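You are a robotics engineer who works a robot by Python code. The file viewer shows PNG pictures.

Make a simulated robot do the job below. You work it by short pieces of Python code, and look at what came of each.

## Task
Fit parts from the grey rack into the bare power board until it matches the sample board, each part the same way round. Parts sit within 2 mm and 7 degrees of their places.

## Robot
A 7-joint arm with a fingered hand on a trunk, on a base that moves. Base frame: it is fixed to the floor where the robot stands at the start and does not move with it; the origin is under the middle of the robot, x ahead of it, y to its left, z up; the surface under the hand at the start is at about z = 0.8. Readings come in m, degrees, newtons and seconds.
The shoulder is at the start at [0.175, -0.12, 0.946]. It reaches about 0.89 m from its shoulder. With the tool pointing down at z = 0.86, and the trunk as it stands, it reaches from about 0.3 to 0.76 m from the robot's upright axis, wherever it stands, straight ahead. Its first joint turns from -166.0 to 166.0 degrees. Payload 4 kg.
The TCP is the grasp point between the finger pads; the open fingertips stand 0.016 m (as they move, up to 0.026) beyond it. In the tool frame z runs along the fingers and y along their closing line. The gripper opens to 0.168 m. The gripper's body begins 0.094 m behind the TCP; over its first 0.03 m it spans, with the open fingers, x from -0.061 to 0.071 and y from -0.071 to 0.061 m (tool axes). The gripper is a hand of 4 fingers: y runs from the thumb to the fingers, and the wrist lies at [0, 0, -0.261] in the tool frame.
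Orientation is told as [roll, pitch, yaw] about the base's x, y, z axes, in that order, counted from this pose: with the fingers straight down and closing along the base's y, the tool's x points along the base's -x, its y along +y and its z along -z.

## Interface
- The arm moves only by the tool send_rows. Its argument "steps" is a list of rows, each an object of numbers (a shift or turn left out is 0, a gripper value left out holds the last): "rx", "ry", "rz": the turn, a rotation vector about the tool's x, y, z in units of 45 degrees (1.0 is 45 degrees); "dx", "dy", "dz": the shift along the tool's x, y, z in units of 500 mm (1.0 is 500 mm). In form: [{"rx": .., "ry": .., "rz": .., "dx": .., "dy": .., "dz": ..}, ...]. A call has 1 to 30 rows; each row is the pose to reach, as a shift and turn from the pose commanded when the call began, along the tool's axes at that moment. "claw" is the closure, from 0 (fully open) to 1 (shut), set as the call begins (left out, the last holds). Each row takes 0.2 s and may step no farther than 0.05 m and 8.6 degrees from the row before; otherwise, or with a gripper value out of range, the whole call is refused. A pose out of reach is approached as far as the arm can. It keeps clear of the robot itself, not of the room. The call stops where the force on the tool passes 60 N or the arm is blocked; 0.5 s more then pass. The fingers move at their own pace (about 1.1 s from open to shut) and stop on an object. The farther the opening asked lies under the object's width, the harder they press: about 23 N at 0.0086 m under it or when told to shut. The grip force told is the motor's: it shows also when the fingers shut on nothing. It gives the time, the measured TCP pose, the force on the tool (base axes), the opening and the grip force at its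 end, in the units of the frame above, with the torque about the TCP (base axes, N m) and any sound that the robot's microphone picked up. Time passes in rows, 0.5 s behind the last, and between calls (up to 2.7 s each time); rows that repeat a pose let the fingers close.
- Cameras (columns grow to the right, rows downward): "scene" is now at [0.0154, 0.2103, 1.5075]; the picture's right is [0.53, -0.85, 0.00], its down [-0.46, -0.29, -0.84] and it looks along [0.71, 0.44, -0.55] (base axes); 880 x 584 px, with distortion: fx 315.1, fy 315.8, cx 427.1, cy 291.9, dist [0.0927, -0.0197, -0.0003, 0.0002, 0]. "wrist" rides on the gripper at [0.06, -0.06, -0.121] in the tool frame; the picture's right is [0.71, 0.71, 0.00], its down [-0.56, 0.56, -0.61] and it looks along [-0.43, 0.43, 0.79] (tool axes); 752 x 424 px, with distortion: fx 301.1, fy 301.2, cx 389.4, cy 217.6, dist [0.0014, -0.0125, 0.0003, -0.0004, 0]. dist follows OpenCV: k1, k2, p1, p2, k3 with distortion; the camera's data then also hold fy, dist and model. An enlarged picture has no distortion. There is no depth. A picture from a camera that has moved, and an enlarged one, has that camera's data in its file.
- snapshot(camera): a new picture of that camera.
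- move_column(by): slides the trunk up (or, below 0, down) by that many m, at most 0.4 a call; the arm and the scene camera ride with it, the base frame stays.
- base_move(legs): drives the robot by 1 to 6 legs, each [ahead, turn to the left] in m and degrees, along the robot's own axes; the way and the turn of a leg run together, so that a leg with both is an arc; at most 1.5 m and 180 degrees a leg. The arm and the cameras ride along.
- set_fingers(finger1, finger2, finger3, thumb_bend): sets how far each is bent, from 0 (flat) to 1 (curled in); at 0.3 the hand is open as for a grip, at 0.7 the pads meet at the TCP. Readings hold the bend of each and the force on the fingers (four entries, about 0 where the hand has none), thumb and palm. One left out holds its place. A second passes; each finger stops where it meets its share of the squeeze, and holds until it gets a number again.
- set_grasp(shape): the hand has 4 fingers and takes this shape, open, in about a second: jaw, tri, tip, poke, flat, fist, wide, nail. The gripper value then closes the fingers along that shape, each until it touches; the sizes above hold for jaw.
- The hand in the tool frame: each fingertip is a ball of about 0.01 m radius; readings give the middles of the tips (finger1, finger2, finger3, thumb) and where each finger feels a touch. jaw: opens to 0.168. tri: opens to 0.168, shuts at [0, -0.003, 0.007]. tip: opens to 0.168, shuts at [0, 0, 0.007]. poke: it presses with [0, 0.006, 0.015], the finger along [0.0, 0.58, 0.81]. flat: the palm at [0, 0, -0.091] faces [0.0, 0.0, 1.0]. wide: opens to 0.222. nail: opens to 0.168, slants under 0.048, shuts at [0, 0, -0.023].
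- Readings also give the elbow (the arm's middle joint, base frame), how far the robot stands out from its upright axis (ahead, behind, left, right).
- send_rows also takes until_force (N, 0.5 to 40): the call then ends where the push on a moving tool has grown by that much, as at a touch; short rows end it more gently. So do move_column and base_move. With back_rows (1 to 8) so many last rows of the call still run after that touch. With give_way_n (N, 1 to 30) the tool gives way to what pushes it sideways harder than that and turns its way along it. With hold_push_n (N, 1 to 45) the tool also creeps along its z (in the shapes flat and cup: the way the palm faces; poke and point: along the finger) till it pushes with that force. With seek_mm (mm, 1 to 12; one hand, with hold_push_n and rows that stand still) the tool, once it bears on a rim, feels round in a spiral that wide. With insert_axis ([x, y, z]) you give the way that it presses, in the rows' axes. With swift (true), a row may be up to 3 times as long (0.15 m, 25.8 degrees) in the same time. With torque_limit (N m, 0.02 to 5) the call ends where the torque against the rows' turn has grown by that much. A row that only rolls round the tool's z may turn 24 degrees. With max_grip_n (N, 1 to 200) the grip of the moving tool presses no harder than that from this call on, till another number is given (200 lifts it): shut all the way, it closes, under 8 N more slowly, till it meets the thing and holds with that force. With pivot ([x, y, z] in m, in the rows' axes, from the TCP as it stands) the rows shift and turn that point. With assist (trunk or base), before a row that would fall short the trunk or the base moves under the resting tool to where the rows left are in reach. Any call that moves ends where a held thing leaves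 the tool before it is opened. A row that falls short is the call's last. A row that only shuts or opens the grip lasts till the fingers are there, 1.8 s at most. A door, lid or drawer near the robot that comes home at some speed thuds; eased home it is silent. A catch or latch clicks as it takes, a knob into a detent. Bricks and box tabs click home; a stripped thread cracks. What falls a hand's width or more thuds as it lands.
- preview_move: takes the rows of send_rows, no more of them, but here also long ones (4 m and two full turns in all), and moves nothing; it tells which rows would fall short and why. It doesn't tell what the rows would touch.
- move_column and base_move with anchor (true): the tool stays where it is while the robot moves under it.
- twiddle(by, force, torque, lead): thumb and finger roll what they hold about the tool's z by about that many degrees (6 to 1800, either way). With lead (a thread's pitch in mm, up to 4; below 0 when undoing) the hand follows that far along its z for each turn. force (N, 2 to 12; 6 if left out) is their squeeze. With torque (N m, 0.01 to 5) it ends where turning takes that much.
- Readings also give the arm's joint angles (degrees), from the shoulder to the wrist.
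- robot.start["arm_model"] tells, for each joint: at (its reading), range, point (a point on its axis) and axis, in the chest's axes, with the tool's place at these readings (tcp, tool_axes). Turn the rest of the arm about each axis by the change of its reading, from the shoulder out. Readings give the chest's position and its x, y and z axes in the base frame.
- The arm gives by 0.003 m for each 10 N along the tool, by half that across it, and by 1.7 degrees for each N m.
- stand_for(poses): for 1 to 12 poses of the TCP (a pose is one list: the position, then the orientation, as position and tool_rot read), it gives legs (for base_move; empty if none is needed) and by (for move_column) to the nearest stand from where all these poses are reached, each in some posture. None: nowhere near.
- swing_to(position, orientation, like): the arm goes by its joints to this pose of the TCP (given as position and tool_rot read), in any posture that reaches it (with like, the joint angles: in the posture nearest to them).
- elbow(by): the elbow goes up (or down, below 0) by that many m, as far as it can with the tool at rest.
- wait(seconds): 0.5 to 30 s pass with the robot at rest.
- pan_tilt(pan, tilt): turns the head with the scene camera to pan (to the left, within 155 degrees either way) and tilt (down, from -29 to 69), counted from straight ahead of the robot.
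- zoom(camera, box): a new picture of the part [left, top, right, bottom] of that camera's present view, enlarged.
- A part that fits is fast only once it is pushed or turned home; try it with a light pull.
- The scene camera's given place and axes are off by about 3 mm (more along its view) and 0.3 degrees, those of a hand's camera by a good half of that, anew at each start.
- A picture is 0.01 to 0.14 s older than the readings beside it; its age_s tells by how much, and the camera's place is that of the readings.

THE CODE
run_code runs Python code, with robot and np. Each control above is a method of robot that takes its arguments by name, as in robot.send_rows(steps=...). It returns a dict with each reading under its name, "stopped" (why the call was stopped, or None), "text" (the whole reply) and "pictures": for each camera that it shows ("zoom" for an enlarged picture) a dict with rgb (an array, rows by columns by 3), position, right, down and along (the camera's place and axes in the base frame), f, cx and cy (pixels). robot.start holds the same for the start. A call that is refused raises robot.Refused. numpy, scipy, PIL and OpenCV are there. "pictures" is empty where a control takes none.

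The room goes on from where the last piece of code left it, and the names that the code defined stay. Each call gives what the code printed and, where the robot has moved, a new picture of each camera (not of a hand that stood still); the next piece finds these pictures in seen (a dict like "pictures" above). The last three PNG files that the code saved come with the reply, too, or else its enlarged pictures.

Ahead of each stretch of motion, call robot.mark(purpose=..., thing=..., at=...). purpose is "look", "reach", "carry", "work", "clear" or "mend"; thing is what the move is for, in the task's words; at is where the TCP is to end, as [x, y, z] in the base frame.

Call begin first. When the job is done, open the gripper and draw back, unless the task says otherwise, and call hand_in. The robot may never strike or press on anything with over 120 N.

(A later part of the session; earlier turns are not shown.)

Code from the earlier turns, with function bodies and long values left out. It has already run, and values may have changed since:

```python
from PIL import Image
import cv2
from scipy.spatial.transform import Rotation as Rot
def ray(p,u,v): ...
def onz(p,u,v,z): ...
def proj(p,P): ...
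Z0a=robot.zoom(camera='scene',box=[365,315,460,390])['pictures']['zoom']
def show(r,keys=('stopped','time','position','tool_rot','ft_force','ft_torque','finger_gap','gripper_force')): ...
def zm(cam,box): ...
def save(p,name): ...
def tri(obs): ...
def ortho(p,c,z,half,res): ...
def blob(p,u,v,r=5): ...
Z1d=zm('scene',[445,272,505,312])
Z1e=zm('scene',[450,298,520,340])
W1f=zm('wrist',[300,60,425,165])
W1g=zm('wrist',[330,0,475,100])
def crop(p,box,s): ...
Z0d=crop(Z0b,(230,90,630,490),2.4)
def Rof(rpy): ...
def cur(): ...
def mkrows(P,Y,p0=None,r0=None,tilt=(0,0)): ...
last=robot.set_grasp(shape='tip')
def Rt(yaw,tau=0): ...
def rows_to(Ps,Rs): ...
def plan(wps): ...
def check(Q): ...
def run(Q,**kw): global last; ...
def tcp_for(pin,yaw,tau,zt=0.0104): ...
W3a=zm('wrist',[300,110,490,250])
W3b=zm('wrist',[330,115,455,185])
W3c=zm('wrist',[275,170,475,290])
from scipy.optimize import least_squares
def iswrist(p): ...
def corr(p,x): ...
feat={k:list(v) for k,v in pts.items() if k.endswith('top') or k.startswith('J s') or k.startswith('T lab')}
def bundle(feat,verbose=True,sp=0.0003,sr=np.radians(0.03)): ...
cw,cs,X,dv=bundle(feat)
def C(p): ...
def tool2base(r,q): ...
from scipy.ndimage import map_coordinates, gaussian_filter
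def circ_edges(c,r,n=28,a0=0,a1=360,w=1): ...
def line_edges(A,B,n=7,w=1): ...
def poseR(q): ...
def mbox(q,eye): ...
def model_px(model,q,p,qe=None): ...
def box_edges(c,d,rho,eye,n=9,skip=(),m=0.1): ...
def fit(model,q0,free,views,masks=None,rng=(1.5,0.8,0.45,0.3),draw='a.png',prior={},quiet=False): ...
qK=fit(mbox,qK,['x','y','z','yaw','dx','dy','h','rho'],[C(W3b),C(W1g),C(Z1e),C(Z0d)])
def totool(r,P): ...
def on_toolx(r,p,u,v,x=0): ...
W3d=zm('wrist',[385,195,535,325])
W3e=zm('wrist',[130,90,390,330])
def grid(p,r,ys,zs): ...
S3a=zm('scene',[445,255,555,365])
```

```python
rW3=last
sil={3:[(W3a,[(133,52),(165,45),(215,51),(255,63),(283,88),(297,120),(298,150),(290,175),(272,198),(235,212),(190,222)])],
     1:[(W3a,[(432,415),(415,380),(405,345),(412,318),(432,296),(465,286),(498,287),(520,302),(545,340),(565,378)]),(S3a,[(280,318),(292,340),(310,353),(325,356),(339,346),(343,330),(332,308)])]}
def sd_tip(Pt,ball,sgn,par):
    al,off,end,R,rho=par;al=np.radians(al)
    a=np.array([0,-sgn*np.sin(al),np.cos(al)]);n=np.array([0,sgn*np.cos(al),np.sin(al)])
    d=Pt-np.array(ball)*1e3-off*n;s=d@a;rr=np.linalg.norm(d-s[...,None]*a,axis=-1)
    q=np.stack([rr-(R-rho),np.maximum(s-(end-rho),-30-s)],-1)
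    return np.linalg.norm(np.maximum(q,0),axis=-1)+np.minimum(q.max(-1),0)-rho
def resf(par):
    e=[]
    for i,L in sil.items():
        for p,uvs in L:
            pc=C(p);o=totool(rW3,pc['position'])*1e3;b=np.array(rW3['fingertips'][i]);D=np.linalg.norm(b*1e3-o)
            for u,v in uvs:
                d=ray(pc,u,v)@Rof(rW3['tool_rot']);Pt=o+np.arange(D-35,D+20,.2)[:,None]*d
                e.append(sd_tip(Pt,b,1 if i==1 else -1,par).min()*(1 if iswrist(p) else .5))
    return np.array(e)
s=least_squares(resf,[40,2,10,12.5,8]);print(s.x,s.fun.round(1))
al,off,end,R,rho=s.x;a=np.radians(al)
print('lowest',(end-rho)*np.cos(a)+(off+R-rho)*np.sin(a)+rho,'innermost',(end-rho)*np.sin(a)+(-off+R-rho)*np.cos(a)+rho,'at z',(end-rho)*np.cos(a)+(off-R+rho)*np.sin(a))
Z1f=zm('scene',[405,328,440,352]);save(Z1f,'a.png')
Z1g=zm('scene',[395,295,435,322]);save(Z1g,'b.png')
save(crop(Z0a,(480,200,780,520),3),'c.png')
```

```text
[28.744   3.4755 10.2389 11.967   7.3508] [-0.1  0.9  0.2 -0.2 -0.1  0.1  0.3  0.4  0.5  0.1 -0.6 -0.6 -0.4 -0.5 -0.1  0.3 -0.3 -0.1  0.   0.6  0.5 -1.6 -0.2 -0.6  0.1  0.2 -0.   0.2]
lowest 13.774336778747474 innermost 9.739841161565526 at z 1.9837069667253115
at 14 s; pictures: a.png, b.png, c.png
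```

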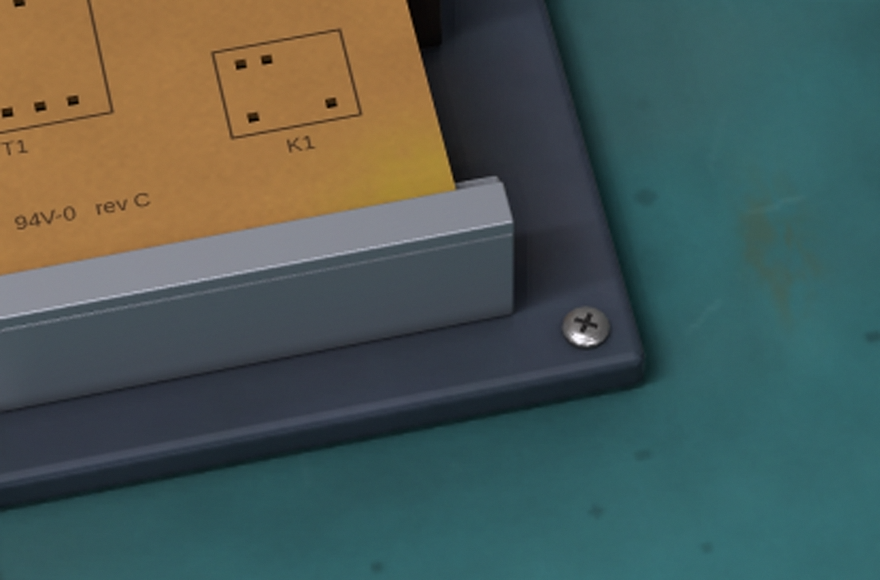

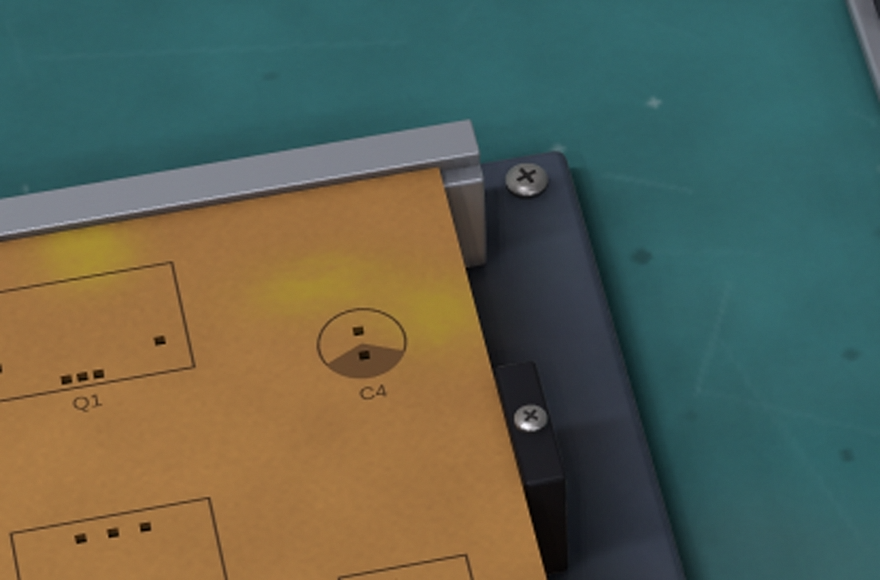

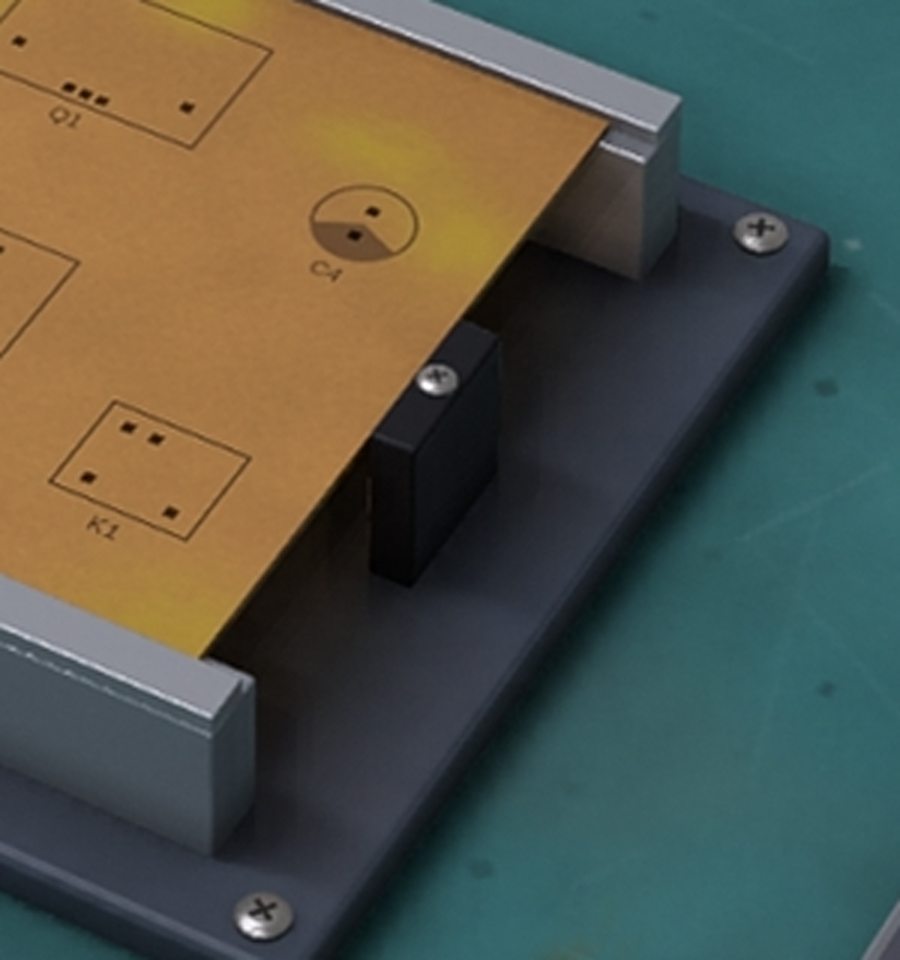

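```python
Z0e=crop(Z0a,(480,200,780,520),3)
for n,a,b in [('front in',(502,183),(240,680)),('front out',(514,222),(213,718)),('back in',(478,152),(658,130)),('back out',(470,121),(681,99)),('board BR',(440,169),(609,124)),('stop',(562,480),(413,450)),('screw',(530,415),(437,377))]:
    print(n,*tri([(C(Z1f if 'front' in n else Z1g),*a),(C(Z0e),*b)]))
def cyl_edges(q,eye,r,h,rho,rtop=None):
    out=[];az=np.arctan2(eye[1],eye[0]);dd=np.hypot(eye[0],eye[1]);da=np.arccos(min(1,r/dd))
    for s in(-1,1):
        a=az+s*da;P=r*np.array([np.cos(a),np.sin(a),0]);out+=line_edges(P,P+[0,0,h],n=10)
    for zc,angs in((rho,az+np.linspace(-da*.85,da*.85,14)),(h-rho,az+np.pi+np.linspace(-1.35,1.35,14))):
        for a in angs:
            rad=np.array([np.cos(a),np.sin(a),0]);t=np.array([-np.sin(a),np.cos(a),0]);P=rad*(r-rho)+[0,0,zc]
            nn=np.cross(t,P-eye);nn/=np.linalg.norm(nn);nn*=np.sign(nn@(rad+[0,0,1 if zc>h/2 else -1]))
            out.append((P+rho*nn,t,1 if zc>h/2 else .6))
    return out
def mcap(q,eye):
    # part frame: the stripe lies along +x
    E=cyl_edges(q,eye,q['r'],q['h'],q['rho'])
    E+=circ_edges((0,0,q['h']),q['rt'],n=20,a0=45,a1=330)
    return E
zr=0.8071
qA=dict(x=.7079,y=.3878,z=zr,yaw=0,r=.008,h=.030,rho=.0012,rt=.0062)
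qA=fit(mcap,qA,['x','y','z','r','h','rt'],[C(W1f),C(Z1d),C(Z0d)],draw='a.png')
qB=dict(qA,x=.5497,y=.4341,yaw=180)
qB=fit(mcap,qB,['x','y','z','r','h','rt'],[C(W1g),C(Z1e),C(Z0d)],draw='b.png')
q4=dict(x=.6052,y=.3317,z=zr,yaw=-90,r=.00625,h=.0205,rho=.001,rt=.0046)
q4=fit(mcap,q4,['x','y','z','r','h','rt'],[C(W1g),C(Z1e),C(Z0d)],draw='c.png')
```

```text
front in [0.5476 0.5405 0.8302] [0.06 0.06]
front out [0.5405 0.54   0.8303] [0.16 0.16]
back in [0.6594 0.5446 0.8296] [0.01 0.01]
back out [0.6661 0.5448 0.8297] [0.02 0.02]
board BR [0.6579 0.5512 0.8286] [0.05 0.05]
stop [0.5922 0.5426 0.8292] [0.33 0.33]
screw [0.6036 0.5457 0.8311] [0.06 0.06]
{'x': (707.7, 0.06), 'y': (387.76, 0.02), 'z': (805.84, 0.11), 'r': (8.64, 0.03), 'h': (31.68, 0.11), 'rt': (7.0, 0.03)} med 0.38
{'x': (549.63, 0.04), 'y': (434.1, 0.02), 'z': (804.34, 0.14), 'r': (7.53, 0.03), 'h': (33.46, 0.15), 'rt': (7.02, 0.03)} med 0.51
{'x': (605.24, 0.05), 'y': (331.79, 0.02), 'z': (806.77, 0.12), 'r': (6.43, 0.02), 'h': (21.2, 0.11), 'rt': (4.49, 0.03)} med 0.51
at 14 s; pictures: a.png, b.png, c.png
```

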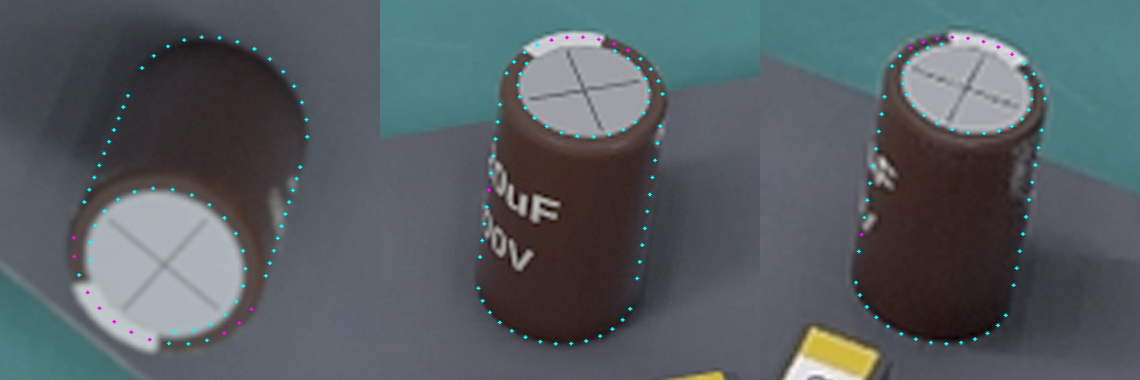

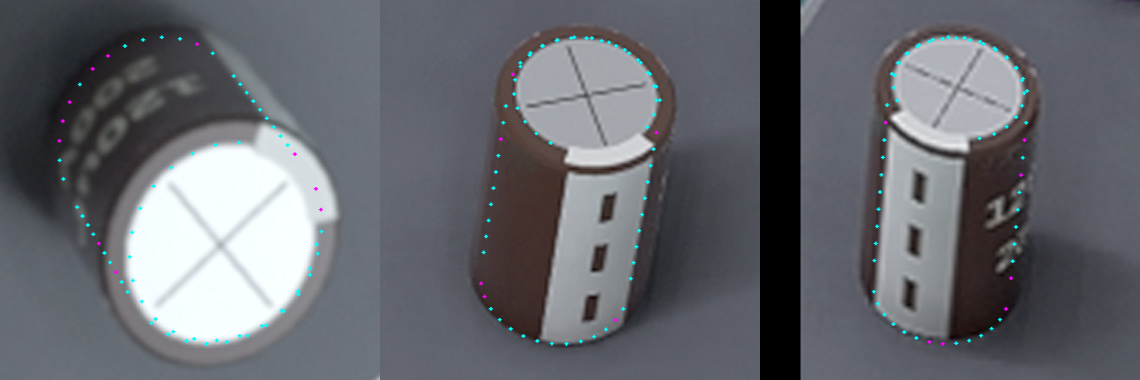

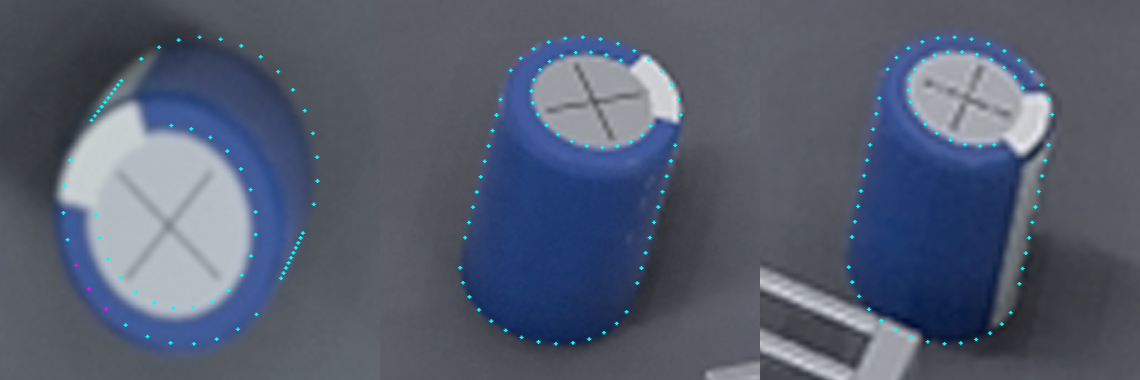

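```python
qC=dict(x=.658,y=.3338,z=zr,yaw=2,dx=.026,dy=.0118,h=.020,rho=.0008)
qC=fit(mbox,qC,['x','y','z','yaw','dx','dy','h'],[C(W1f),C(Z1d),C(Z0d)],draw='a.png')
def mJ(q,eye):
    return box_edges((q['ox'],0,(q['h']+q['h1'])/2),(q['dt'],q['dy'],q['h']-q['h1']),q['rho'],eye,skip=('+0-','-0-','0+-','0--'),n=7)+box_edges((0,0,q['h1']/2),(q['dx'],q['dy'],q['h1']),q['rho'],eye,skip=('0++','0-+','+0+' if eye[0]<0 else '-0+'),n=7)
qJ=dict(x=.653,y=.4381,z=zr,yaw=2,dx=.012,dy=.0228,h=.020,h1=.013,dt=.008,ox=0.,rho=.0003)
qJ=fit(mJ,qJ,['x','y','z','yaw','dx','dy','h','h1','dt','ox'],[C(W3c),C(W1f),C(Z1d),C(Z0d)],draw='b.png')
def mQ(q,eye):
    # part frame as in the rack: plate on -y, fins towards +y
    E=box_edges((0,0,q['h']/2),(q['dx'],q['dy'],q['h']),0.0001,eye,skip=('0++','0+-','0--'))
    for i in range(7):
        x=(i-3)*(q['dx']-.001)/6
    return E
qQ=dict(x=.5535,y=.331,z=zr,yaw=2,dx=.034,dy=.0138,h=.034)
W3f=zm('wrist',[262,40,372,150])
qQ=fit(mQ,qQ,['x','y','z','yaw','dx','dy','h'],[C(W3f),C(Z1e),C(Z0d)],draw='c.png')
```

```text
{'x': (657.49, 0.05), 'y': (333.72, 0.02), 'z': (806.65, 0.08), 'yaw': (2.43, 0.11), 'dx': (25.95, 0.08), 'dy': (12.0, 0.04), 'h': (20.92, 0.09)} med 0.4
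{'x': (653.61, 0.07), 'y': (437.97, 0.02), 'z': (806.47, 0.08), 'yaw': (2.11, 0.19), 'dx': (12.24, 0.13), 'dy': (22.76, 0.04), 'h': (21.29, 0.1), 'h1': (12.62, 0.13), 'dt': (8.55, 0.08), 'ox': (-0.48, 0.09)} med 0.27
{'x': (551.82, 0.06), 'y': (331.13, 0.02), 'z': (807.81, 0.13), 'yaw': (2.33, 0.1), 'dx': (32.27, 0.08), 'dy': (13.89, 0.04), 'h': (34.84, 0.13)} med 0.29
at 14 s; pictures: a.png, b.png, c.png
```

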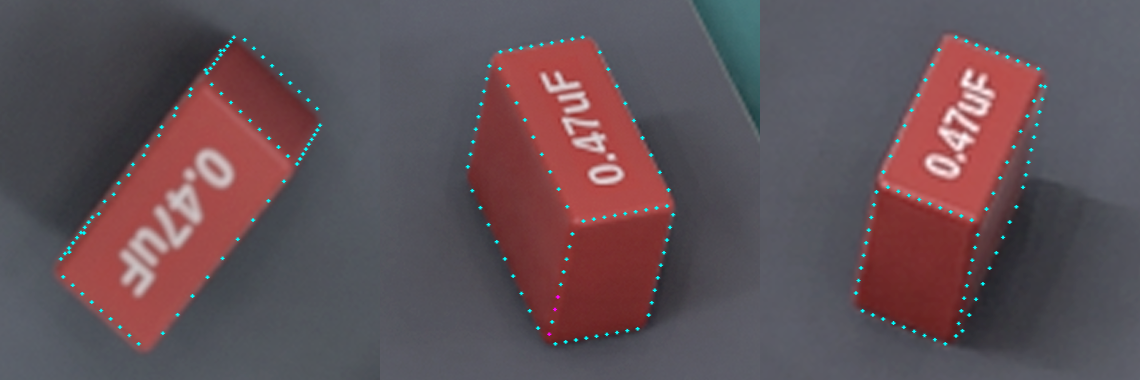

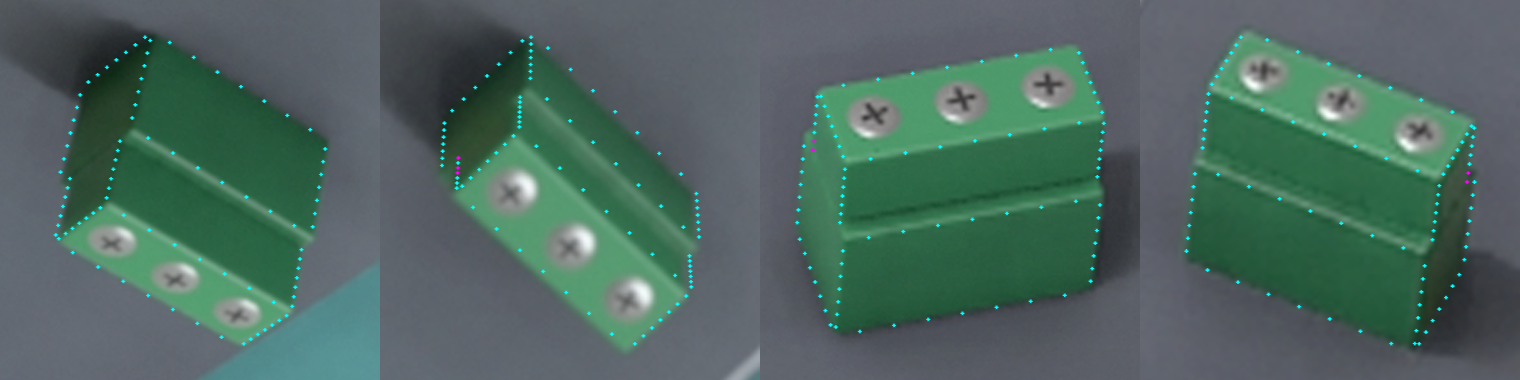

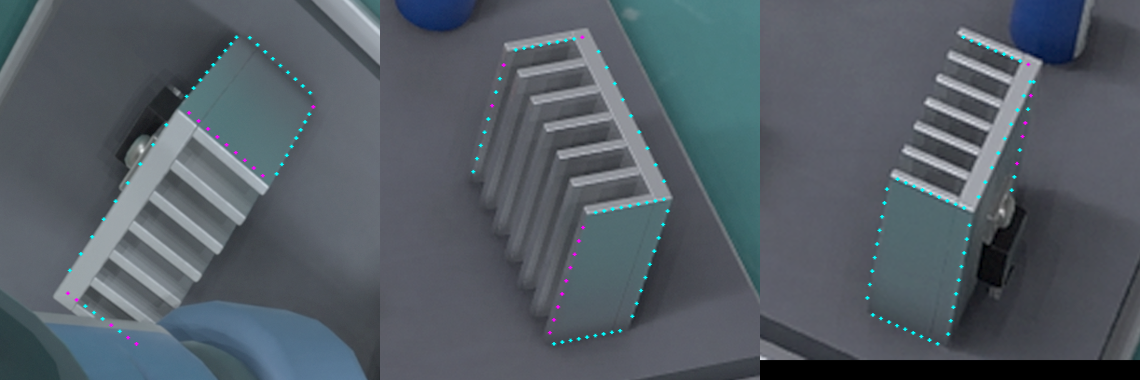

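```python
def mT(q,eye):
    # rack frame: core along x
    sy=np.sign(eye[1]);sx=np.sign(eye[0]);S=lambda s:'+' if s>0 else '-'
    E=[];dx,dc,h=q['dx']/2,q['dc']/2,q['h']
    for s in(-1,1):
        E+=line_edges((-dx,s*dc,h),(dx,s*dc,h),8)
        E+=line_edges((sx*dx,s*dc,.003),(sx*dx,s*dc,h),6,w=.6)
        E+=line_edges((s*dx,-dc,h),(s*dx,dc,h),5,w=1 if s!=sx else .4)
    bx,by,hb=q['bx']/2,q['by']/2,q['hb']
    E+=line_edges((-bx,sy*by,0),(bx,sy*by,0),8)
    E+=line_edges((-bx,-sy*by,hb),(-bx*.6 if sx<0 else bx,-sy*by,hb),2,w=.5)
    for s in(-1,1): E+=line_edges((sx*bx,s*by,0),(sx*bx,s*(dc+.001),0),4)
    return E
qT=dict(x=.6553,y=.386,z=zr,yaw=2.2,dx=.030,dc=.0095,h=.025,bx=.025,by=.026,hb=.0025)
qT=fit(mT,qT,['x','y','z','yaw','dx','dc','h','bx','by'],[C(W3c),C(W1f),C(Z1d),C(Z0d)],draw='a.png')
def mL(q,eye):
    return box_edges((0,0,q['hb']/2),(q['dx'],q['dy'],q['hb']),.0003,eye,skip=('in',),n=9)
qL=dict(x=.6035,y=.384,z=zr,yaw=2.2,dx=.022,dy=.014,hb=.0025)
qL=fit(mL,qL,['x','y','yaw','dx','dy'],[C(W3c),C(W1f),C(Z1e),C(Z0d)],draw='b.png',prior={'dx':(.022,.0005)})
Z1h=zm('scene',[372,220,404,246]);Z1i=zm('scene',[398,220,430,250]);save(np.hstack([Z1h['rgb'],Z1i['rgb']]),'c.png')
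```

```text
{'x': (655.18, 0.07), 'y': (385.92, 0.02), 'z': (806.45, 0.15), 'yaw': (2.07, 0.1), 'dx': (30.04, 0.11), 'dc': (7.54, 0.04), 'h': (25.53, 0.16), 'bx': (24.4, 0.28), 'by': (25.39, 0.1)} med 0.3
{'x': (603.55, 0.03), 'y': (384.13, 0.02), 'yaw': (2.12, 0.18), 'dx': (21.8, 0.07), 'dy': (13.87, 0.05)} med 0.66
at 14 s; pictures: a.png, b.png, c.png
```

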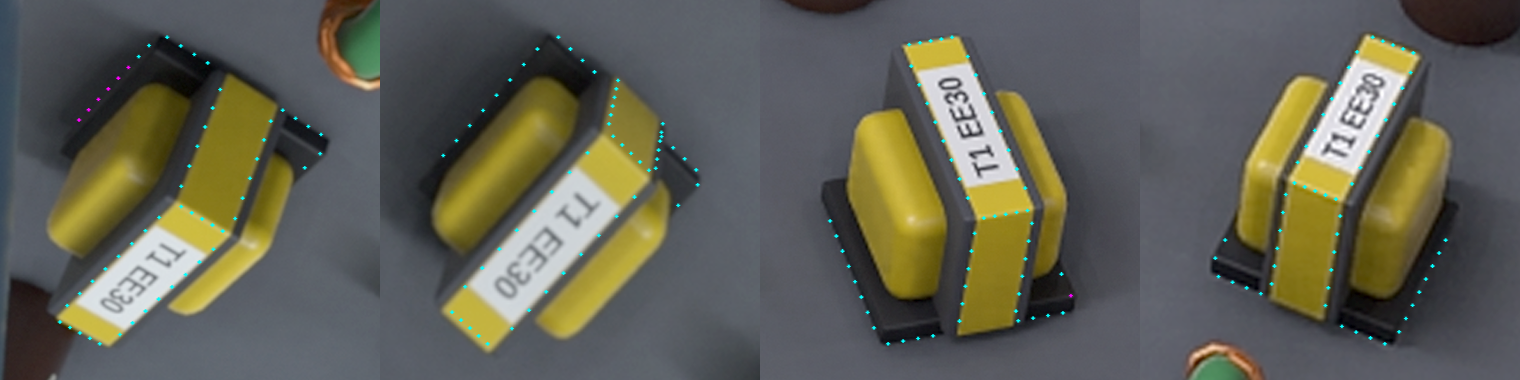

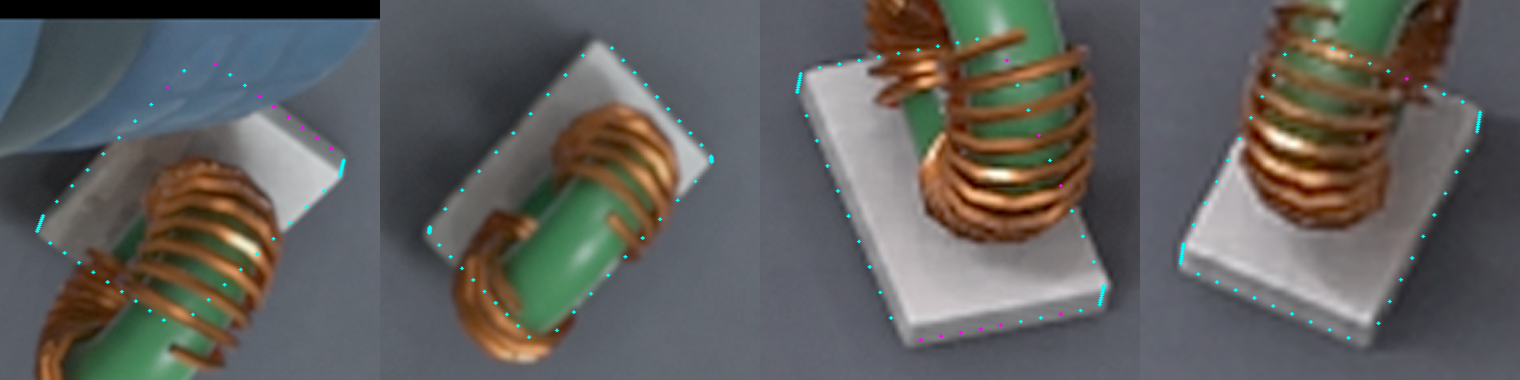

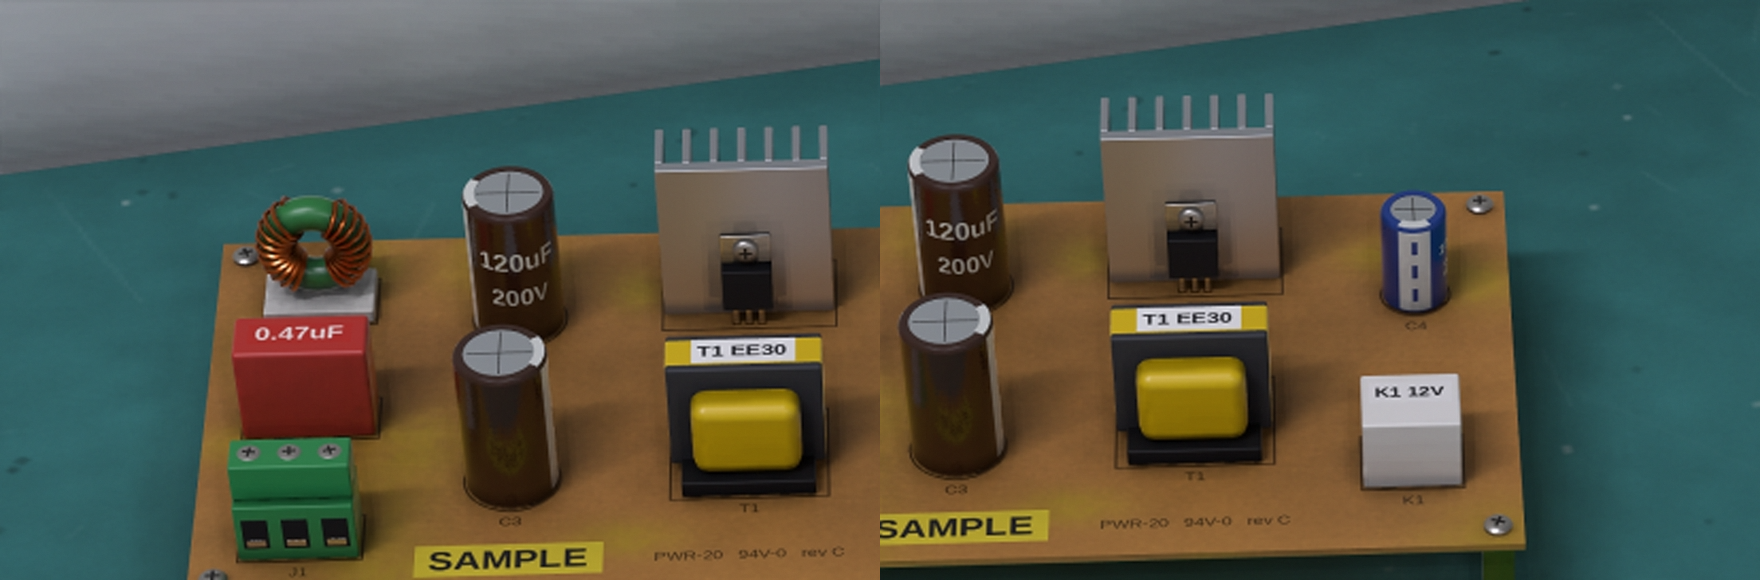

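```python
import itertools
def bpts(c,d,st=1.5):
    ax=[np.linspace(-a/2,a/2,max(2,int(a/st)+1)) for a in d];G=np.stack(np.meshgrid(*ax,indexing='ij'),-1).reshape(-1,3)
    return G[(np.abs(G)>=np.array(d)/2-1e-6).any(1)]+c
def cpts(r,h): return np.array([(rr*np.cos(a),rr*np.sin(a),z) for a in np.linspace(0,2*np.pi,40) for rr,z in [(r,z) for z in np.linspace(0,h,16)]+[(r*.6,h),(r*.3,h)]])
ring=np.array([(x,11.5*np.cos(a),13.5+11.5*np.sin(a)) for a in np.linspace(0,2*np.pi,50) for x in(-4.5,0,4.5)])
# board-orientation frames (mm), origin = body centre
SH=dict(K1=bpts((0,0,7.65),(15.5,19,15.3)),J1=np.vstack([bpts((0,0,6.3),(12,22.8,12.6)),bpts((.5,0,17),(8.5,22.8,8.5))]),C1=bpts((0,0,10.5),(12,26,21)),
 L1=np.vstack([bpts((0,0,1.25),(14,22,2.5)),ring]),T1=np.vstack([bpts((0,0,12.7),(11,30,25.4)),bpts((0,0,12),(23,20,15)),bpts((0,0,1.3),(26,25,2.6))]),
 Q1=np.vstack([bpts((0,0,17.5),(14,34,35)),bpts((-9.5,0,11),(5,10,16))]),A=cpts(9,30.5),B=cpts(9,30.5),C4=cpts(6.5,21),P=cpts(6.5,21))
RK=dict(K1=(551.5,382.1,180),J1=(653.6,438,180),C1=(657.5,333.7,90),L1=(603.5,384.1,90),T1=(655.2,385.9,90),Q1=(552.6,331.1,90),A=(707.8,387.8,90),B=(549.6,434.1,90),C4=(605.2,331.8,90),P=(601.3,435.8,0))
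BD=dict(K1=(573,569.5),J1=(560,697.3),C1=(596.2,698.7),L1=(633.2,700.2),T1=(585.4,612.2),Q1=(637.2,614.2),C2=(627.8,660),C3=(577.6,658),C4=(625.1,569.5))
def rz(a): return Rot.from_euler('z',a,degrees=True).as_matrix()
def sd_finger(Pt,yb):
    # Pt in a frame with origin between the ball centres, y along the pinch, z up
    P=Pt.copy();P[:,1]=np.abs(P[:,1]);P[:,2]*=-1
    da=(27.5-yb)*.3
    d1=sd_tip(P,(0,yb/1e3,0),1,[29+da,3.5,10.2,12,7.4])
    A=np.array([0,yb+10.3+da*.2,-11.4]);B=np.array([0,yb+38+da*.6,-44+da*.5]);t=np.clip((P-A)@(B-A)/((B-A)@(B-A)),0,1)
    d2=np.linalg.norm(P-A-t[:,None]*(B-A),axis=1)-12.5
    return np.minimum(np.minimum(d1,d2),np.linalg.norm(P-B,axis=1)-17)
# options: pinch direction in the board frame (deg from board x), half width, ball height
OPT=dict(K1=[(90,9.5,14),(0,7.75,14)],J1=[(90,11.4,18),(0,4.3,19)],C1=[(90,13,18),(0,6,18)],L1=[(0,4.5,17),(90,11.5,16)],T1=[(90,15,22),(0,11.5,16)],Q1=[(90,17,31),(0,7,31)],
  C4=[(a,6.5,18) for a in range(0,180,15)],A=[(a,9,27) for a in range(0,180,15)],B=[(a,9,27) for a in range(0,180,15)])
def clear(k,opt,j,where,dest,op=2.0):
    a,hw,zc=opt
    if where=='r': c=RK[k][:2];ang=a+RK[k][2]+2.2;P=SH[j]@rz(RK[j][2]+2.2).T+[*RK[j][:2],0]
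    else: c=BD[dest.get(k,k)];ang=a+2.2;P=SH[j]@rz(2.2).T+[*BD[dest.get(j,j)],0]
    P=(P-[*c,zc])@rz(ang-90)
    return sd_finger(P,hw+10+op).min()
best=[]
for dest in({'A':'C3','B':'C2'},{'A':'C2','B':'C3'}):
    ks=list(OPT)
    CR={(k,i,j):clear(k,o,j,'r',dest,3) for k in ks for i,o in enumerate(OPT[k]) for j in SH if j!=k}
    CB={(k,i,j):clear(k,o,j,'b',dest,1.5) for k in ks for i,o in enumerate(OPT[k]) for j in ks if j!=k}
    print(dest)
    for k in ks:
        for i,o in enumerate(OPT[k]):
            if len(OPT[k])>2 and o[0]%45: continue
            if dest['A']=='C2' and k not in'AB':continue
            print(' ',k,o,'rack',{j:round(CR[k,i,j],1) for j in SH if j!=k and CR[k,i,j]<4},'board',{j:round(CB[k,i,j],1) for j in ks if j!=k and CB[k,i,j]<4})
    dp={frozenset():(99,[])}
    for n in range(9):
        nx={}
        for Sx,(v,seq) in dp.items():
            for k in ks:
                if k in Sx:continue
                c,i=max((min([CR[k,i,j] for j in SH if j!=k and j not in Sx]+[CB[k,i,j] for j in Sx]),i) for i in range(len(OPT[k])))
                T=Sx|{k}
                if T not in nx or min(v,c)>nx[T][0]: nx[T]=(min(v,c),seq+[(k,OPT[k][i][0],round(c,1))])
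        dp=nx
    print(list(dp.values()))
```

```text
{'A': 'C3', 'B': 'C2'}
  K1 (90, 9.5, 14) rack {'Q1': np.float64(-10.6), 'B': np.float64(-8.4)} board {'T1': np.float64(-7.9)}
  K1 (0, 7.75, 14) rack {'L1': np.float64(-0.7)} board {'C4': np.float64(2.0)}
  J1 (90, 11.4, 18) rack {'T1': np.float64(-2.2)} board {'A': np.float64(-4.7)}
  J1 (0, 4.3, 19) rack {} board {'C1': np.float64(-4.4)}
  C1 (90, 13, 18) rack {'C4': np.float64(0.1)} board {'A': np.float64(-1.1)}
  C1 (0, 6, 18) rack {'T1': np.float64(2.3)} board {'J1': np.float64(-5.3), 'L1': np.float64(-6.4)}
  L1 (0, 4.5, 17) rack {} board {'C1': np.float64(-4.9)}
  L1 (90, 11.5, 16) rack {'K1': np.float64(2.0), 'T1': np.float64(-9.8)} board {'B': np.float64(-12.2)}
  T1 (90, 15, 22) rack {'L1': np.float64(-2.1), 'A': np.float64(-6.5)} board {'K1': np.float64(-3.9), 'A': np.float64(-9.0)}
  T1 (0, 11.5, 16) rack {'J1': np.float64(-4.1), 'C1': np.float64(0.2)} board {'Q1': np.float64(-9.1)}
  Q1 (90, 17, 31) rack {'C4': np.float64(3.5)} board {'C4': np.float64(2.4), 'B': np.float64(-5.8)}
  Q1 (0, 7, 31) rack {} board {}
  C4 (0, 6.5, 18) rack {'L1': np.float64(3.4)} board {}
  C4 (45, 6.5, 18) rack {} board {'Q1': np.float64(-8.0)}
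  C4 (90, 6.5, 18) rack {'C1': np.float64(-0.1), 'Q1': np.float64(-11.9)} board {'Q1': np.float64(-5.7)}
  C4 (135, 6.5, 18) rack {} board {'T1': np.float64(1.3)}
  A (0, 9, 27) rack {} board {'B': np.float64(0.3)}
  A (45, 9, 27) rack {} board {'C1': np.float64(-0.8)}
  A (90, 9, 27) rack {'T1': np.float64(-1.2)} board {'J1': np.float64(1.0), 'C1': np.float64(3.0), 'T1': np.float64(-5.6)}
  A (135, 9, 27) rack {} board {'J1': np.float64(0.5), 'T1': np.float64(2.9)}
  B (0, 9, 27) rack {} board {'A': np.float64(0.2)}
  B (45, 9, 27) rack {} board {'L1': np.float64(3.2)}
  B (90, 9, 27) rack {} board {'L1': np.float64(-3.0), 'Q1': np.float64(-11.3)}
  B (135, 9, 27) rack {} board {'C1': np.float64(1.1), 'Q1': np.float64(-1.7)}
[(np.float64(4.888358589478958), [('L1', 0, np.float64(4.9)), ('K1', 0, np.float64(25.8)), ('J1', 0, np.float64(6.8)), ('C4', 30, np.float64(12.2)), ('C1', 90, np.float64(18.7)), ('T1', 0, np.float64(20.8)), ('Q1', 0, np.float64(9.1)), ('A', 0, np.float64(15.0)), ('B', 30, np.float64(8.0))])]
{'A': 'C2', 'B': 'C3'}
  A (0, 9, 27) rack {} board {'B': np.float64(0.2)}
  A (45, 9, 27) rack {} board {'L1': np.float64(3.2)}
  A (90, 9, 27) rack {'T1': np.float64(-1.2)} board {'L1': np.float64(-3.0), 'Q1': np.float64(-11.3)}
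  A (135, 9, 27) rack {} board {'C1': np.float64(1.1), 'Q1': np.float64(-1.7)}
  B (0, 9, 27) rack {} board {'A': np.float64(0.3)}
  B (45, 9, 27) rack {} board {'C1': np.float64(-0.8)}
  B (90, 9, 27) rack {} board {'J1': np.float64(1.0), 'C1': np.float64(3.0), 'T1': np.float64(-5.6)}
  B (135, 9, 27) rack {} board {'J1': np.float64(0.5), 'T1': np.float64(2.9)}
[(np.float64(4.888358589478958), [('L1', 0, np.float64(4.9)), ('K1', 0, np.float64(25.8)), ('J1', 0, np.float64(6.8)), ('C4', 30, np.float64(12.2)), ('C1', 90, np.float64(18.7)), ('T1', 0, np.float64(20.8)), ('Q1', 0, np.float64(9.1)), ('A', 0, np.float64(15.0)), ('B', 150, np.float64(5.2))])]
at 14 s; pictures: none, as the robot has not moved
```

```python
zr=0.8068;zb=0.8281
ZT=0.007
def tcp_for(pin,yaw,tau,zt=ZT): return np.array(pin)-Rt(yaw,tau)[:,2]*zt
def pinch(r=None):
    r=r or last;t=np.array(r['fingertips']);return tool2base(r,(t[1]+t[3])/2)
for nm,L in dict(L1=[((.6035,.384,.83),2.2,-7),((.633,.70,.85),-87.8,-7)],K1=[((.5515,.382,.83),-87.8,0),((.56,.47,.9),2.2,0),((.573,.5695,.85),92.2,0),((.6536,.438,.83),92.2,0),((.6,.55,.9),2.2,0),((.56,.697,.85),-87.8,0)]).items():
    print(nm,robot.preview_move(steps=rows_to([l[0] for l in L],[Rt(*l[1:]) for l in L]))['text'])
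robot.mark(purpose='reach',thing='choke L1',at=[0.603,0.384,0.831])
p=tcp_for((0.6035,0.3841-.001,zr+.041),2.2,-7)
Q=plan([(*p,2.2,-7,5)]);print(check(Q))
r=run(Q,claw=0.91);print('pinch',pinch())
W4=seen['wrist'];W4a=zm('wrist',[320,140,460,240]);rW4=last
```

```text
L1 every row is in reach
fingertips at the last pose, as now bent (base frame): [[0.63, 0.824, 0.85], [0.663, 0.7, 0.845], [0.639, 0.578, 0.879], [0.609, 0.698, 0.845]]
K1 every row is in reach
fingertips at the last pose, as now bent (base frame): [[0.557, 0.821, 0.865], [0.59, 0.698, 0.844], [0.566, 0.573, 0.864], [0.536, 0.696, 0.844]]
(np.float64(0.016148011166680687), np.float64(1.0952), 5)
{'stopped': None, 'time': 15.6, 'position': [0.6052, 0.3823, 0.8572], 'tool_rot': [0.0, -7.0, 2.2], 'ft_force': [-0.1, 0.4, 0.2], 'ft_torque': [-0.02, 0.0, 0.01], 'finger_gap': 0.0144, 'gripper_force': 0.0}
tips [0.0004, 0.0172, 0.007] [-0.0002, -0.0167, 0.0073] j [59.2, -66.0, 12.5, 118.4, 0.9, 42.2, -84.5] False
pinch [0.606  0.3826 0.8501]
at 16 s; pictures: scene, wrist, 045_zoom.png
```

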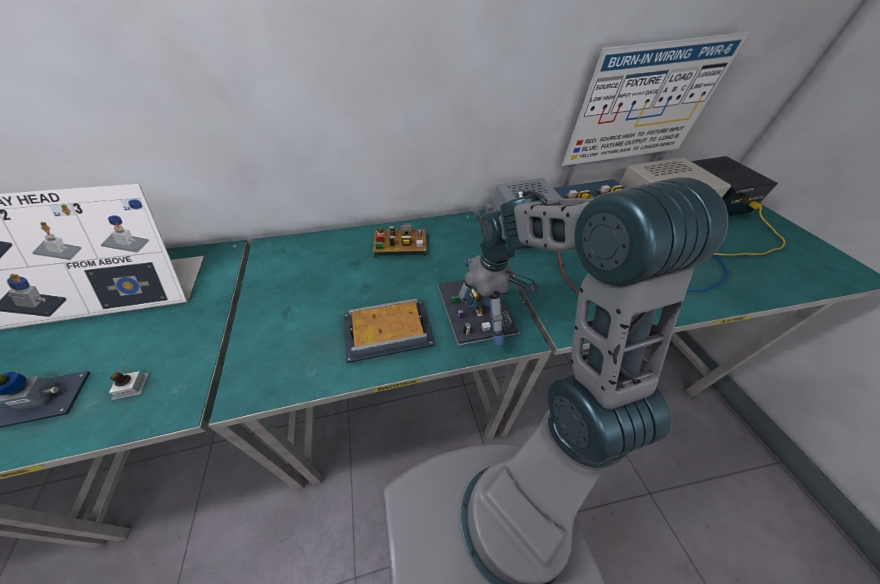

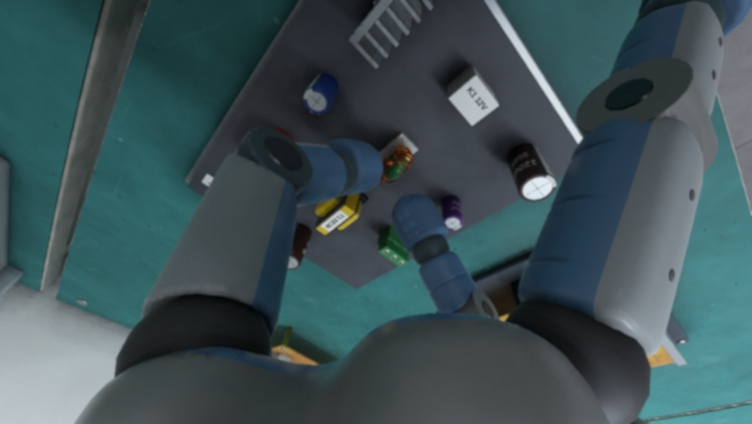

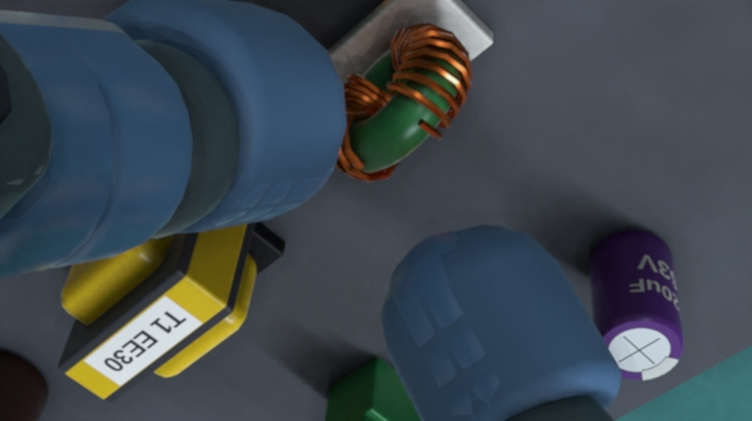

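```python
def zat(P,cam='wrist',w=126,full=None):
    full=full or robot.snapshot(camera=cam)['pictures'][cam]
    u,v=proj(C(full),P)[0];H,Wd=full['rgb'].shape[:2];h=w*H/Wd
    l=int(np.clip(u-w/2,0,Wd-w));t=int(np.clip(v-h/2,0,H-h-1))
    return zm(cam,[l,t,l+w,int(t+h)])
def mdisc(q,eye):
    r=q['rt']
    return circ_edges((0,0,0),r,n=24,a0=45,a1=330)
def disc_obs(p,q,draw=None):
    qq=fit(mdisc,dict(q),['x','y','rt'],[C(p)],draw=draw,quiet=True,rng=(1.0,.6,.4,.3))
    return (p,*proj(C(p),[qq['x'],qq['y'],qq['z']])[0]),qq
DISC={'brownA top':(2.2,.007),'brownB top':(182.2,.007),'blue top':(-87.8,.0045),'purple top':(92.2,.0045)}
def add_discs(full,names):
    ims=[]
    for k in names:
        p=zat(X[k],full=full);o,qq=disc_obs(p,dict(x=X[k][0],y=X[k][1],z=X[k][2],yaw=DISC[k][0],rt=DISC[k][1]),draw='t.png');ims.append(np.array(Image.open('t.png').resize((240,240))))
        print(k,((np.array([qq['x'],qq['y']])-X[k][:2])*1e3).round(2),round(qq['rt']*1e3,2));feat[k].append(o)
    save(np.hstack(ims),'t.png')
add_discs(W4,['brownB top','blue top','purple top'])
W4k=zat([.5515,.3821,.815],full=W4);fit(mbox,qK,['x','y','yaw'],[C(W4k)],draw=None)
feat['T lab FL']=feat['T lab FL'][:2]
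cw,cs,X,dv=bundle(feat)
print({k:X[k] for k in list(X)[:5]})
W4l=zat([.6035,.384,.817],full=W4);qL4=fit(mL,qL,['x','y','yaw'],[C(W4l)],draw='a.png')
```

```text
brownB top [0. 0.] 7.0
blue top [0. 0.] 4.5
purple top [0.11 0.4 ] 4.79
numpy/_core/fromnumeric.py:3860: RuntimeWarning: Mean of empty slice.
  return _methods._mean(a, axis=axis, dtype=dtype,
numpy/_core/_methods.py:144: RuntimeWarning: invalid value encountered in scalar divide
  ret = ret.dtype.type(ret / rcount)
{'x': (551.48, 22.14), 'y': (382.09, 22.14), 'yaw': (2.15, 22.14)} med nan
wrist [-0.1012  0.2012  3.4922] [0.1185 0.1064 0.0463] sd [1.1539 1.4095 1.7934] [0.0975 0.1131 0.1325]
scene [-0.7731 -0.0958 -3.8766] [-0.1877  0.1356  0.1166]
rms 0.37563474415515513 worst [('brownA top', np.int64(1), array([-0.4, -1.3])), ('brownA top', np.int64(4), array([ 1.2, -0.2])), ('brownB top', np.int64(2), array([-0.3, -1.1])), ('blue top', np.int64(4), array([ 0.1, -1.1]))]
view shifts mm [[0.0, -0.0, -0.06], [-0.01, 0.0, 0.02], [-0.19, 0.19, -0.05], [0.01, -0.02, 0.15], [0.15, -0.2, -0.05], [0.02, 0.03, 0.01]]
{'brownA top': array([0.7078, 0.3878, 0.8376]), 'brownB top': array([0.5497, 0.434 , 0.8377]), 'blue top': array([0.6051, 0.3316, 0.8282]), 'purple top': array([0.6012, 0.4358, 0.8287]), 'J s1': array([0.6528, 0.4457, 0.8281])}
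{'x': (604.18, 0.12), 'y': (380.1, 0.2), 'yaw': (30.11, 1.23)} med 0.15
at 16 s; pictures: t.png, a.png
```

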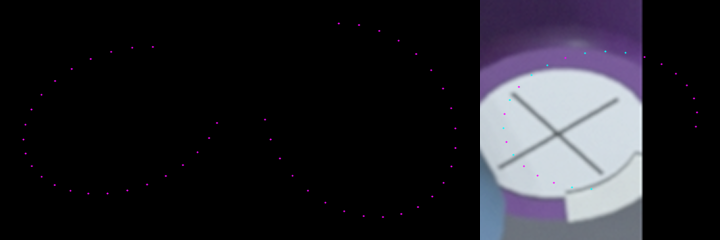

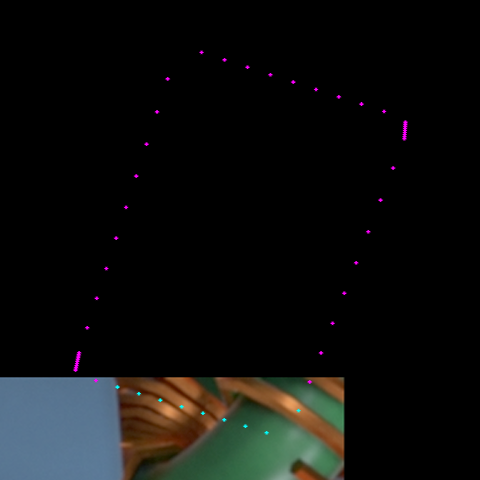

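```python
for k in ['brownB top','blue top','purple top']: feat[k].pop()
cw,cs,X,dv=bundle(feat,False)
def snap(cam='wrist'): return robot.snapshot(camera=cam)['pictures'][cam]
W4=snap()
add_discs(W4,['brownB top','blue top','purple top'])
W4k=zat([.5515,.3821,.815],full=W4);fit(mbox,qK,['x','y','yaw'],[C(W4k)],draw='b.png')
cw,cs,X,dv=bundle(feat)
print({k:X[k] for k in list(X)[:5]})
W4l=zat([.6035,.384,.817],full=W4);qL4=fit(mL,qL,['x','y','yaw'],[C(W4l)],draw='a.png')
```

```text
brownB top [1.51 0.27] 7.09
blue top [0.83 0.03] 5.2
purple top [0.11 0.24] 4.51
{'x': (551.85, 0.07), 'y': (381.39, 0.04), 'yaw': (2.49, 0.39)} med 0.23
wrist [0.0428 0.0381 2.4621] [-0.0524  0.0828 -0.0345] sd [1.1634 1.4175 1.7239] [0.099  0.1145 0.1326]
scene [-1.0678 -0.2669 -5.9633] [-0.1435  0.1122  0.0875]
rms 0.652120484038508 worst [('purple top', np.int64(3), array([-2.5,  1.7])), ('brownB top', np.int64(3), array([ 1.3, -2.4])), ('brownB top', np.int64(2), array([-2.3,  0.5])), ('brownB top', np.int64(4), array([-0.9,  1.9]))]
view shifts mm [[0.05, -0.07, -0.09], [-0.06, 0.07, 0.05], [-0.32, 0.25, 0.19], [0.19, -0.16, -0.24], [0.11, -0.14, 0.02], [-0.01, 0.06, 0.06]]
{'brownA top': array([0.7087, 0.3881, 0.8379]), 'brownB top': array([0.5505, 0.4345, 0.8377]), 'blue top': array([0.6058, 0.3317, 0.8283]), 'purple top': array([0.6013, 0.4361, 0.829 ]), 'J s1': array([0.6535, 0.4462, 0.8285])}
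{'x': (602.27, 0.06), 'y': (383.29, 0.04), 'yaw': (2.06, 0.4)} med 0.34
at 16 s; pictures: t.png, b.png, a.png
```

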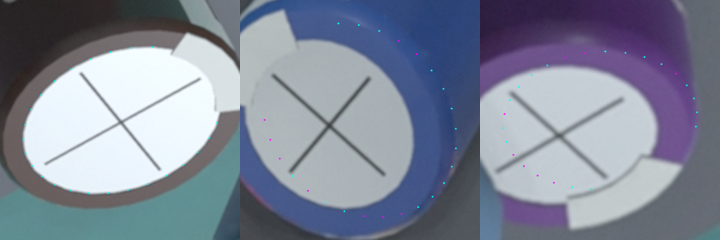

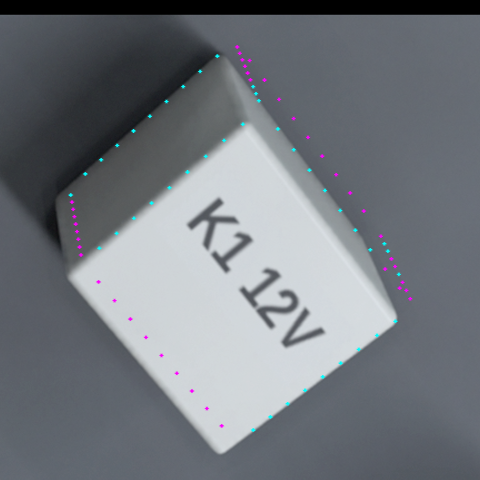

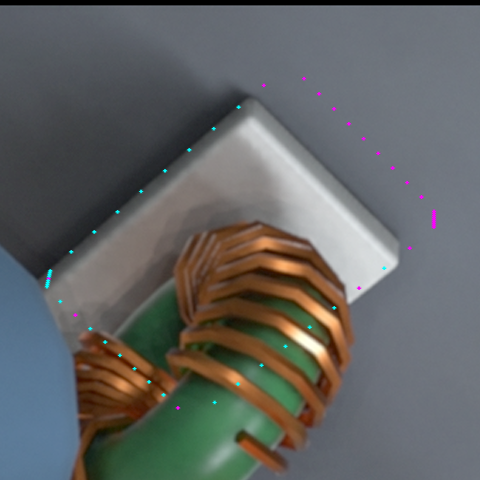

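```python
for k in ['brownB top','blue top','purple top']: feat[k].pop()
cw,cs,X,dv=bundle(feat,False)
def disc_obs(p,q,draw=None):
    # coarse: bright grey disc by template search, then edge fit
    pc=C(p);g=p['rgb'].astype(np.float32);gm=g.min(2);best=None
    a=np.linspace(0,2*np.pi,40,endpoint=False);cs_=np.stack([np.cos(a),np.sin(a),0*a],1);c=np.array([q['x'],q['y'],q['z']])
    ui=proj(pc,c+cs_*(q['rt']-.0005));uo=proj(pc,c+cs_*(q['rt']+.0005));u0=proj(pc,c)[0]
    for dx in np.arange(-.005,.0051,.0003):
        for dy in np.arange(-.005,.0051,.0003):
            d=proj(pc,c+[dx,dy,0])[0]-u0
            sc=np.mean(np.clip(map_coordinates(gm,(ui+d).T[::-1],order=0,mode='nearest')-map_coordinates(gm,(uo+d).T[::-1],order=0,mode='nearest'),-40,60))
            if best is None or sc>best[0]:best=(sc,dx,dy)
    qq=fit(mdisc,dict(q,x=q['x']+best[1],y=q['y']+best[2]),['x','y','rt'],[pc],draw=draw,quiet=True,rng=(.6,.4,.3))
    return (p,*proj(pc,[qq['x'],qq['y'],qq['z']])[0]),qq
add_discs(W4,['brownB top','blue top','purple top'])
print(W4['position'],W4['along'],seen['wrist']['position'],W4['age_s'])
qq=fit(mbox,dict(qK,x=.5535),['x','y','yaw'],[C(W4k)],draw='b.png')
qL4=fit(mL,dict(qL,x=.6055),['x','y','yaw'],[C(W4l)],draw='a.png')
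cw2,cs2,X2,dv2=bundle(feat,sp=.001,sr=np.radians(.1))
print(dv2)
```

```text
brownB top [1.51 0.27] 7.09
blue top [ 2.22 -0.96] 4.53
purple top [ 2.13 -0.14] 4.52
[0.533  0.3194 0.9692] [ 0.5112  0.4552 -0.729 ] [0.533  0.3194 0.9692] 0.029
{'x': (553.08, 0.02), 'y': (381.38, 0.03), 'yaw': (2.3, 0.18)} med 0.29
{'x': (606.3, 0.05), 'y': (383.57, 0.05), 'yaw': (-1.29, 0.42)} med 0.76
wrist [-0.0095  0.564   1.9094] [-0.0136  0.0115 -0.0137] sd [1.5885 1.679  1.8873] [0.1483 0.157  0.1563]
scene [ 0.5964 -1.0788 -2.1803] [-0.1337  0.1244  0.076 ]
rms 0.35358480086042454 worst [('brownA top', np.int64(1), array([-0.4, -1.3])), ('purple top', np.int64(2), array([-1.2, -0.1])), ('brownA top', np.int64(4), array([ 1.2, -0.1])), ('brownA top', np.int64(0), array([0.4, 1. ]))]
view shifts mm [[-0.15, -0.06, -0.29], [0.22, -0.06, 0.06], [-1.06, 0.85, 0.02], [0.95, -0.18, 0.18], [0.03, -0.37, 0.06], [0.05, -0.1, 0.17]]
{(np.float64(0.0154), np.float64(0.2103), np.float64(1.5075), np.float64(0.709), np.float64(0.4448), np.float64(-0.5473)): array([-0.0002, -0.0001, -0.0003, -0.0006,  0.0005,  0.0001]), (np.float64(0.1094), np.float64(0.6202), np.float64(1.4856), np.float64(0.6568), np.float64(-0.1212), np.float64(-0.7443)): array([ 0.0002, -0.0001,  0.0001,  0.0003, -0.0002,  0.    ]), (np.float64(0.4741), np.float64(0.3253), np.float64(0.9822), np.float64(0.5339), np.float64(0.4207), np.float64(-0.7334)): array([-0.0011,  0.0008,  0.    , -0.0008, -0.0004, -0.0004]), (np.float64(0.533), np.float64(0.3194), np.float64(0.9692), np.float64(0.5112), np.float64(0.4552), np.float64(-0.729)): array([ 0.001 , -0.0002,  0.0002, -0.0002,  0.0004,  0.0003]), (np.float64(0.5429), np.float64(0.3204), np.float64(1.1841), np.float64(0.4232), np.float64(0.4461), np.float64(-0.7887)): array([ 0.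    , -0.0004,  0.0001,  0.0004, -0.    ,  0.0001]), (np.float64(0.5429), np.float64(0.3204), np.float64(1.1841), np.float64(0.4233), np.float64(0.4461), np.float64(-0.7886)): array([ 0.    , -0.0001,  0.0002,  0.0005,  0.0001,  0.    ])}
at 16 s; pictures: t.png, b.png, a.png
```

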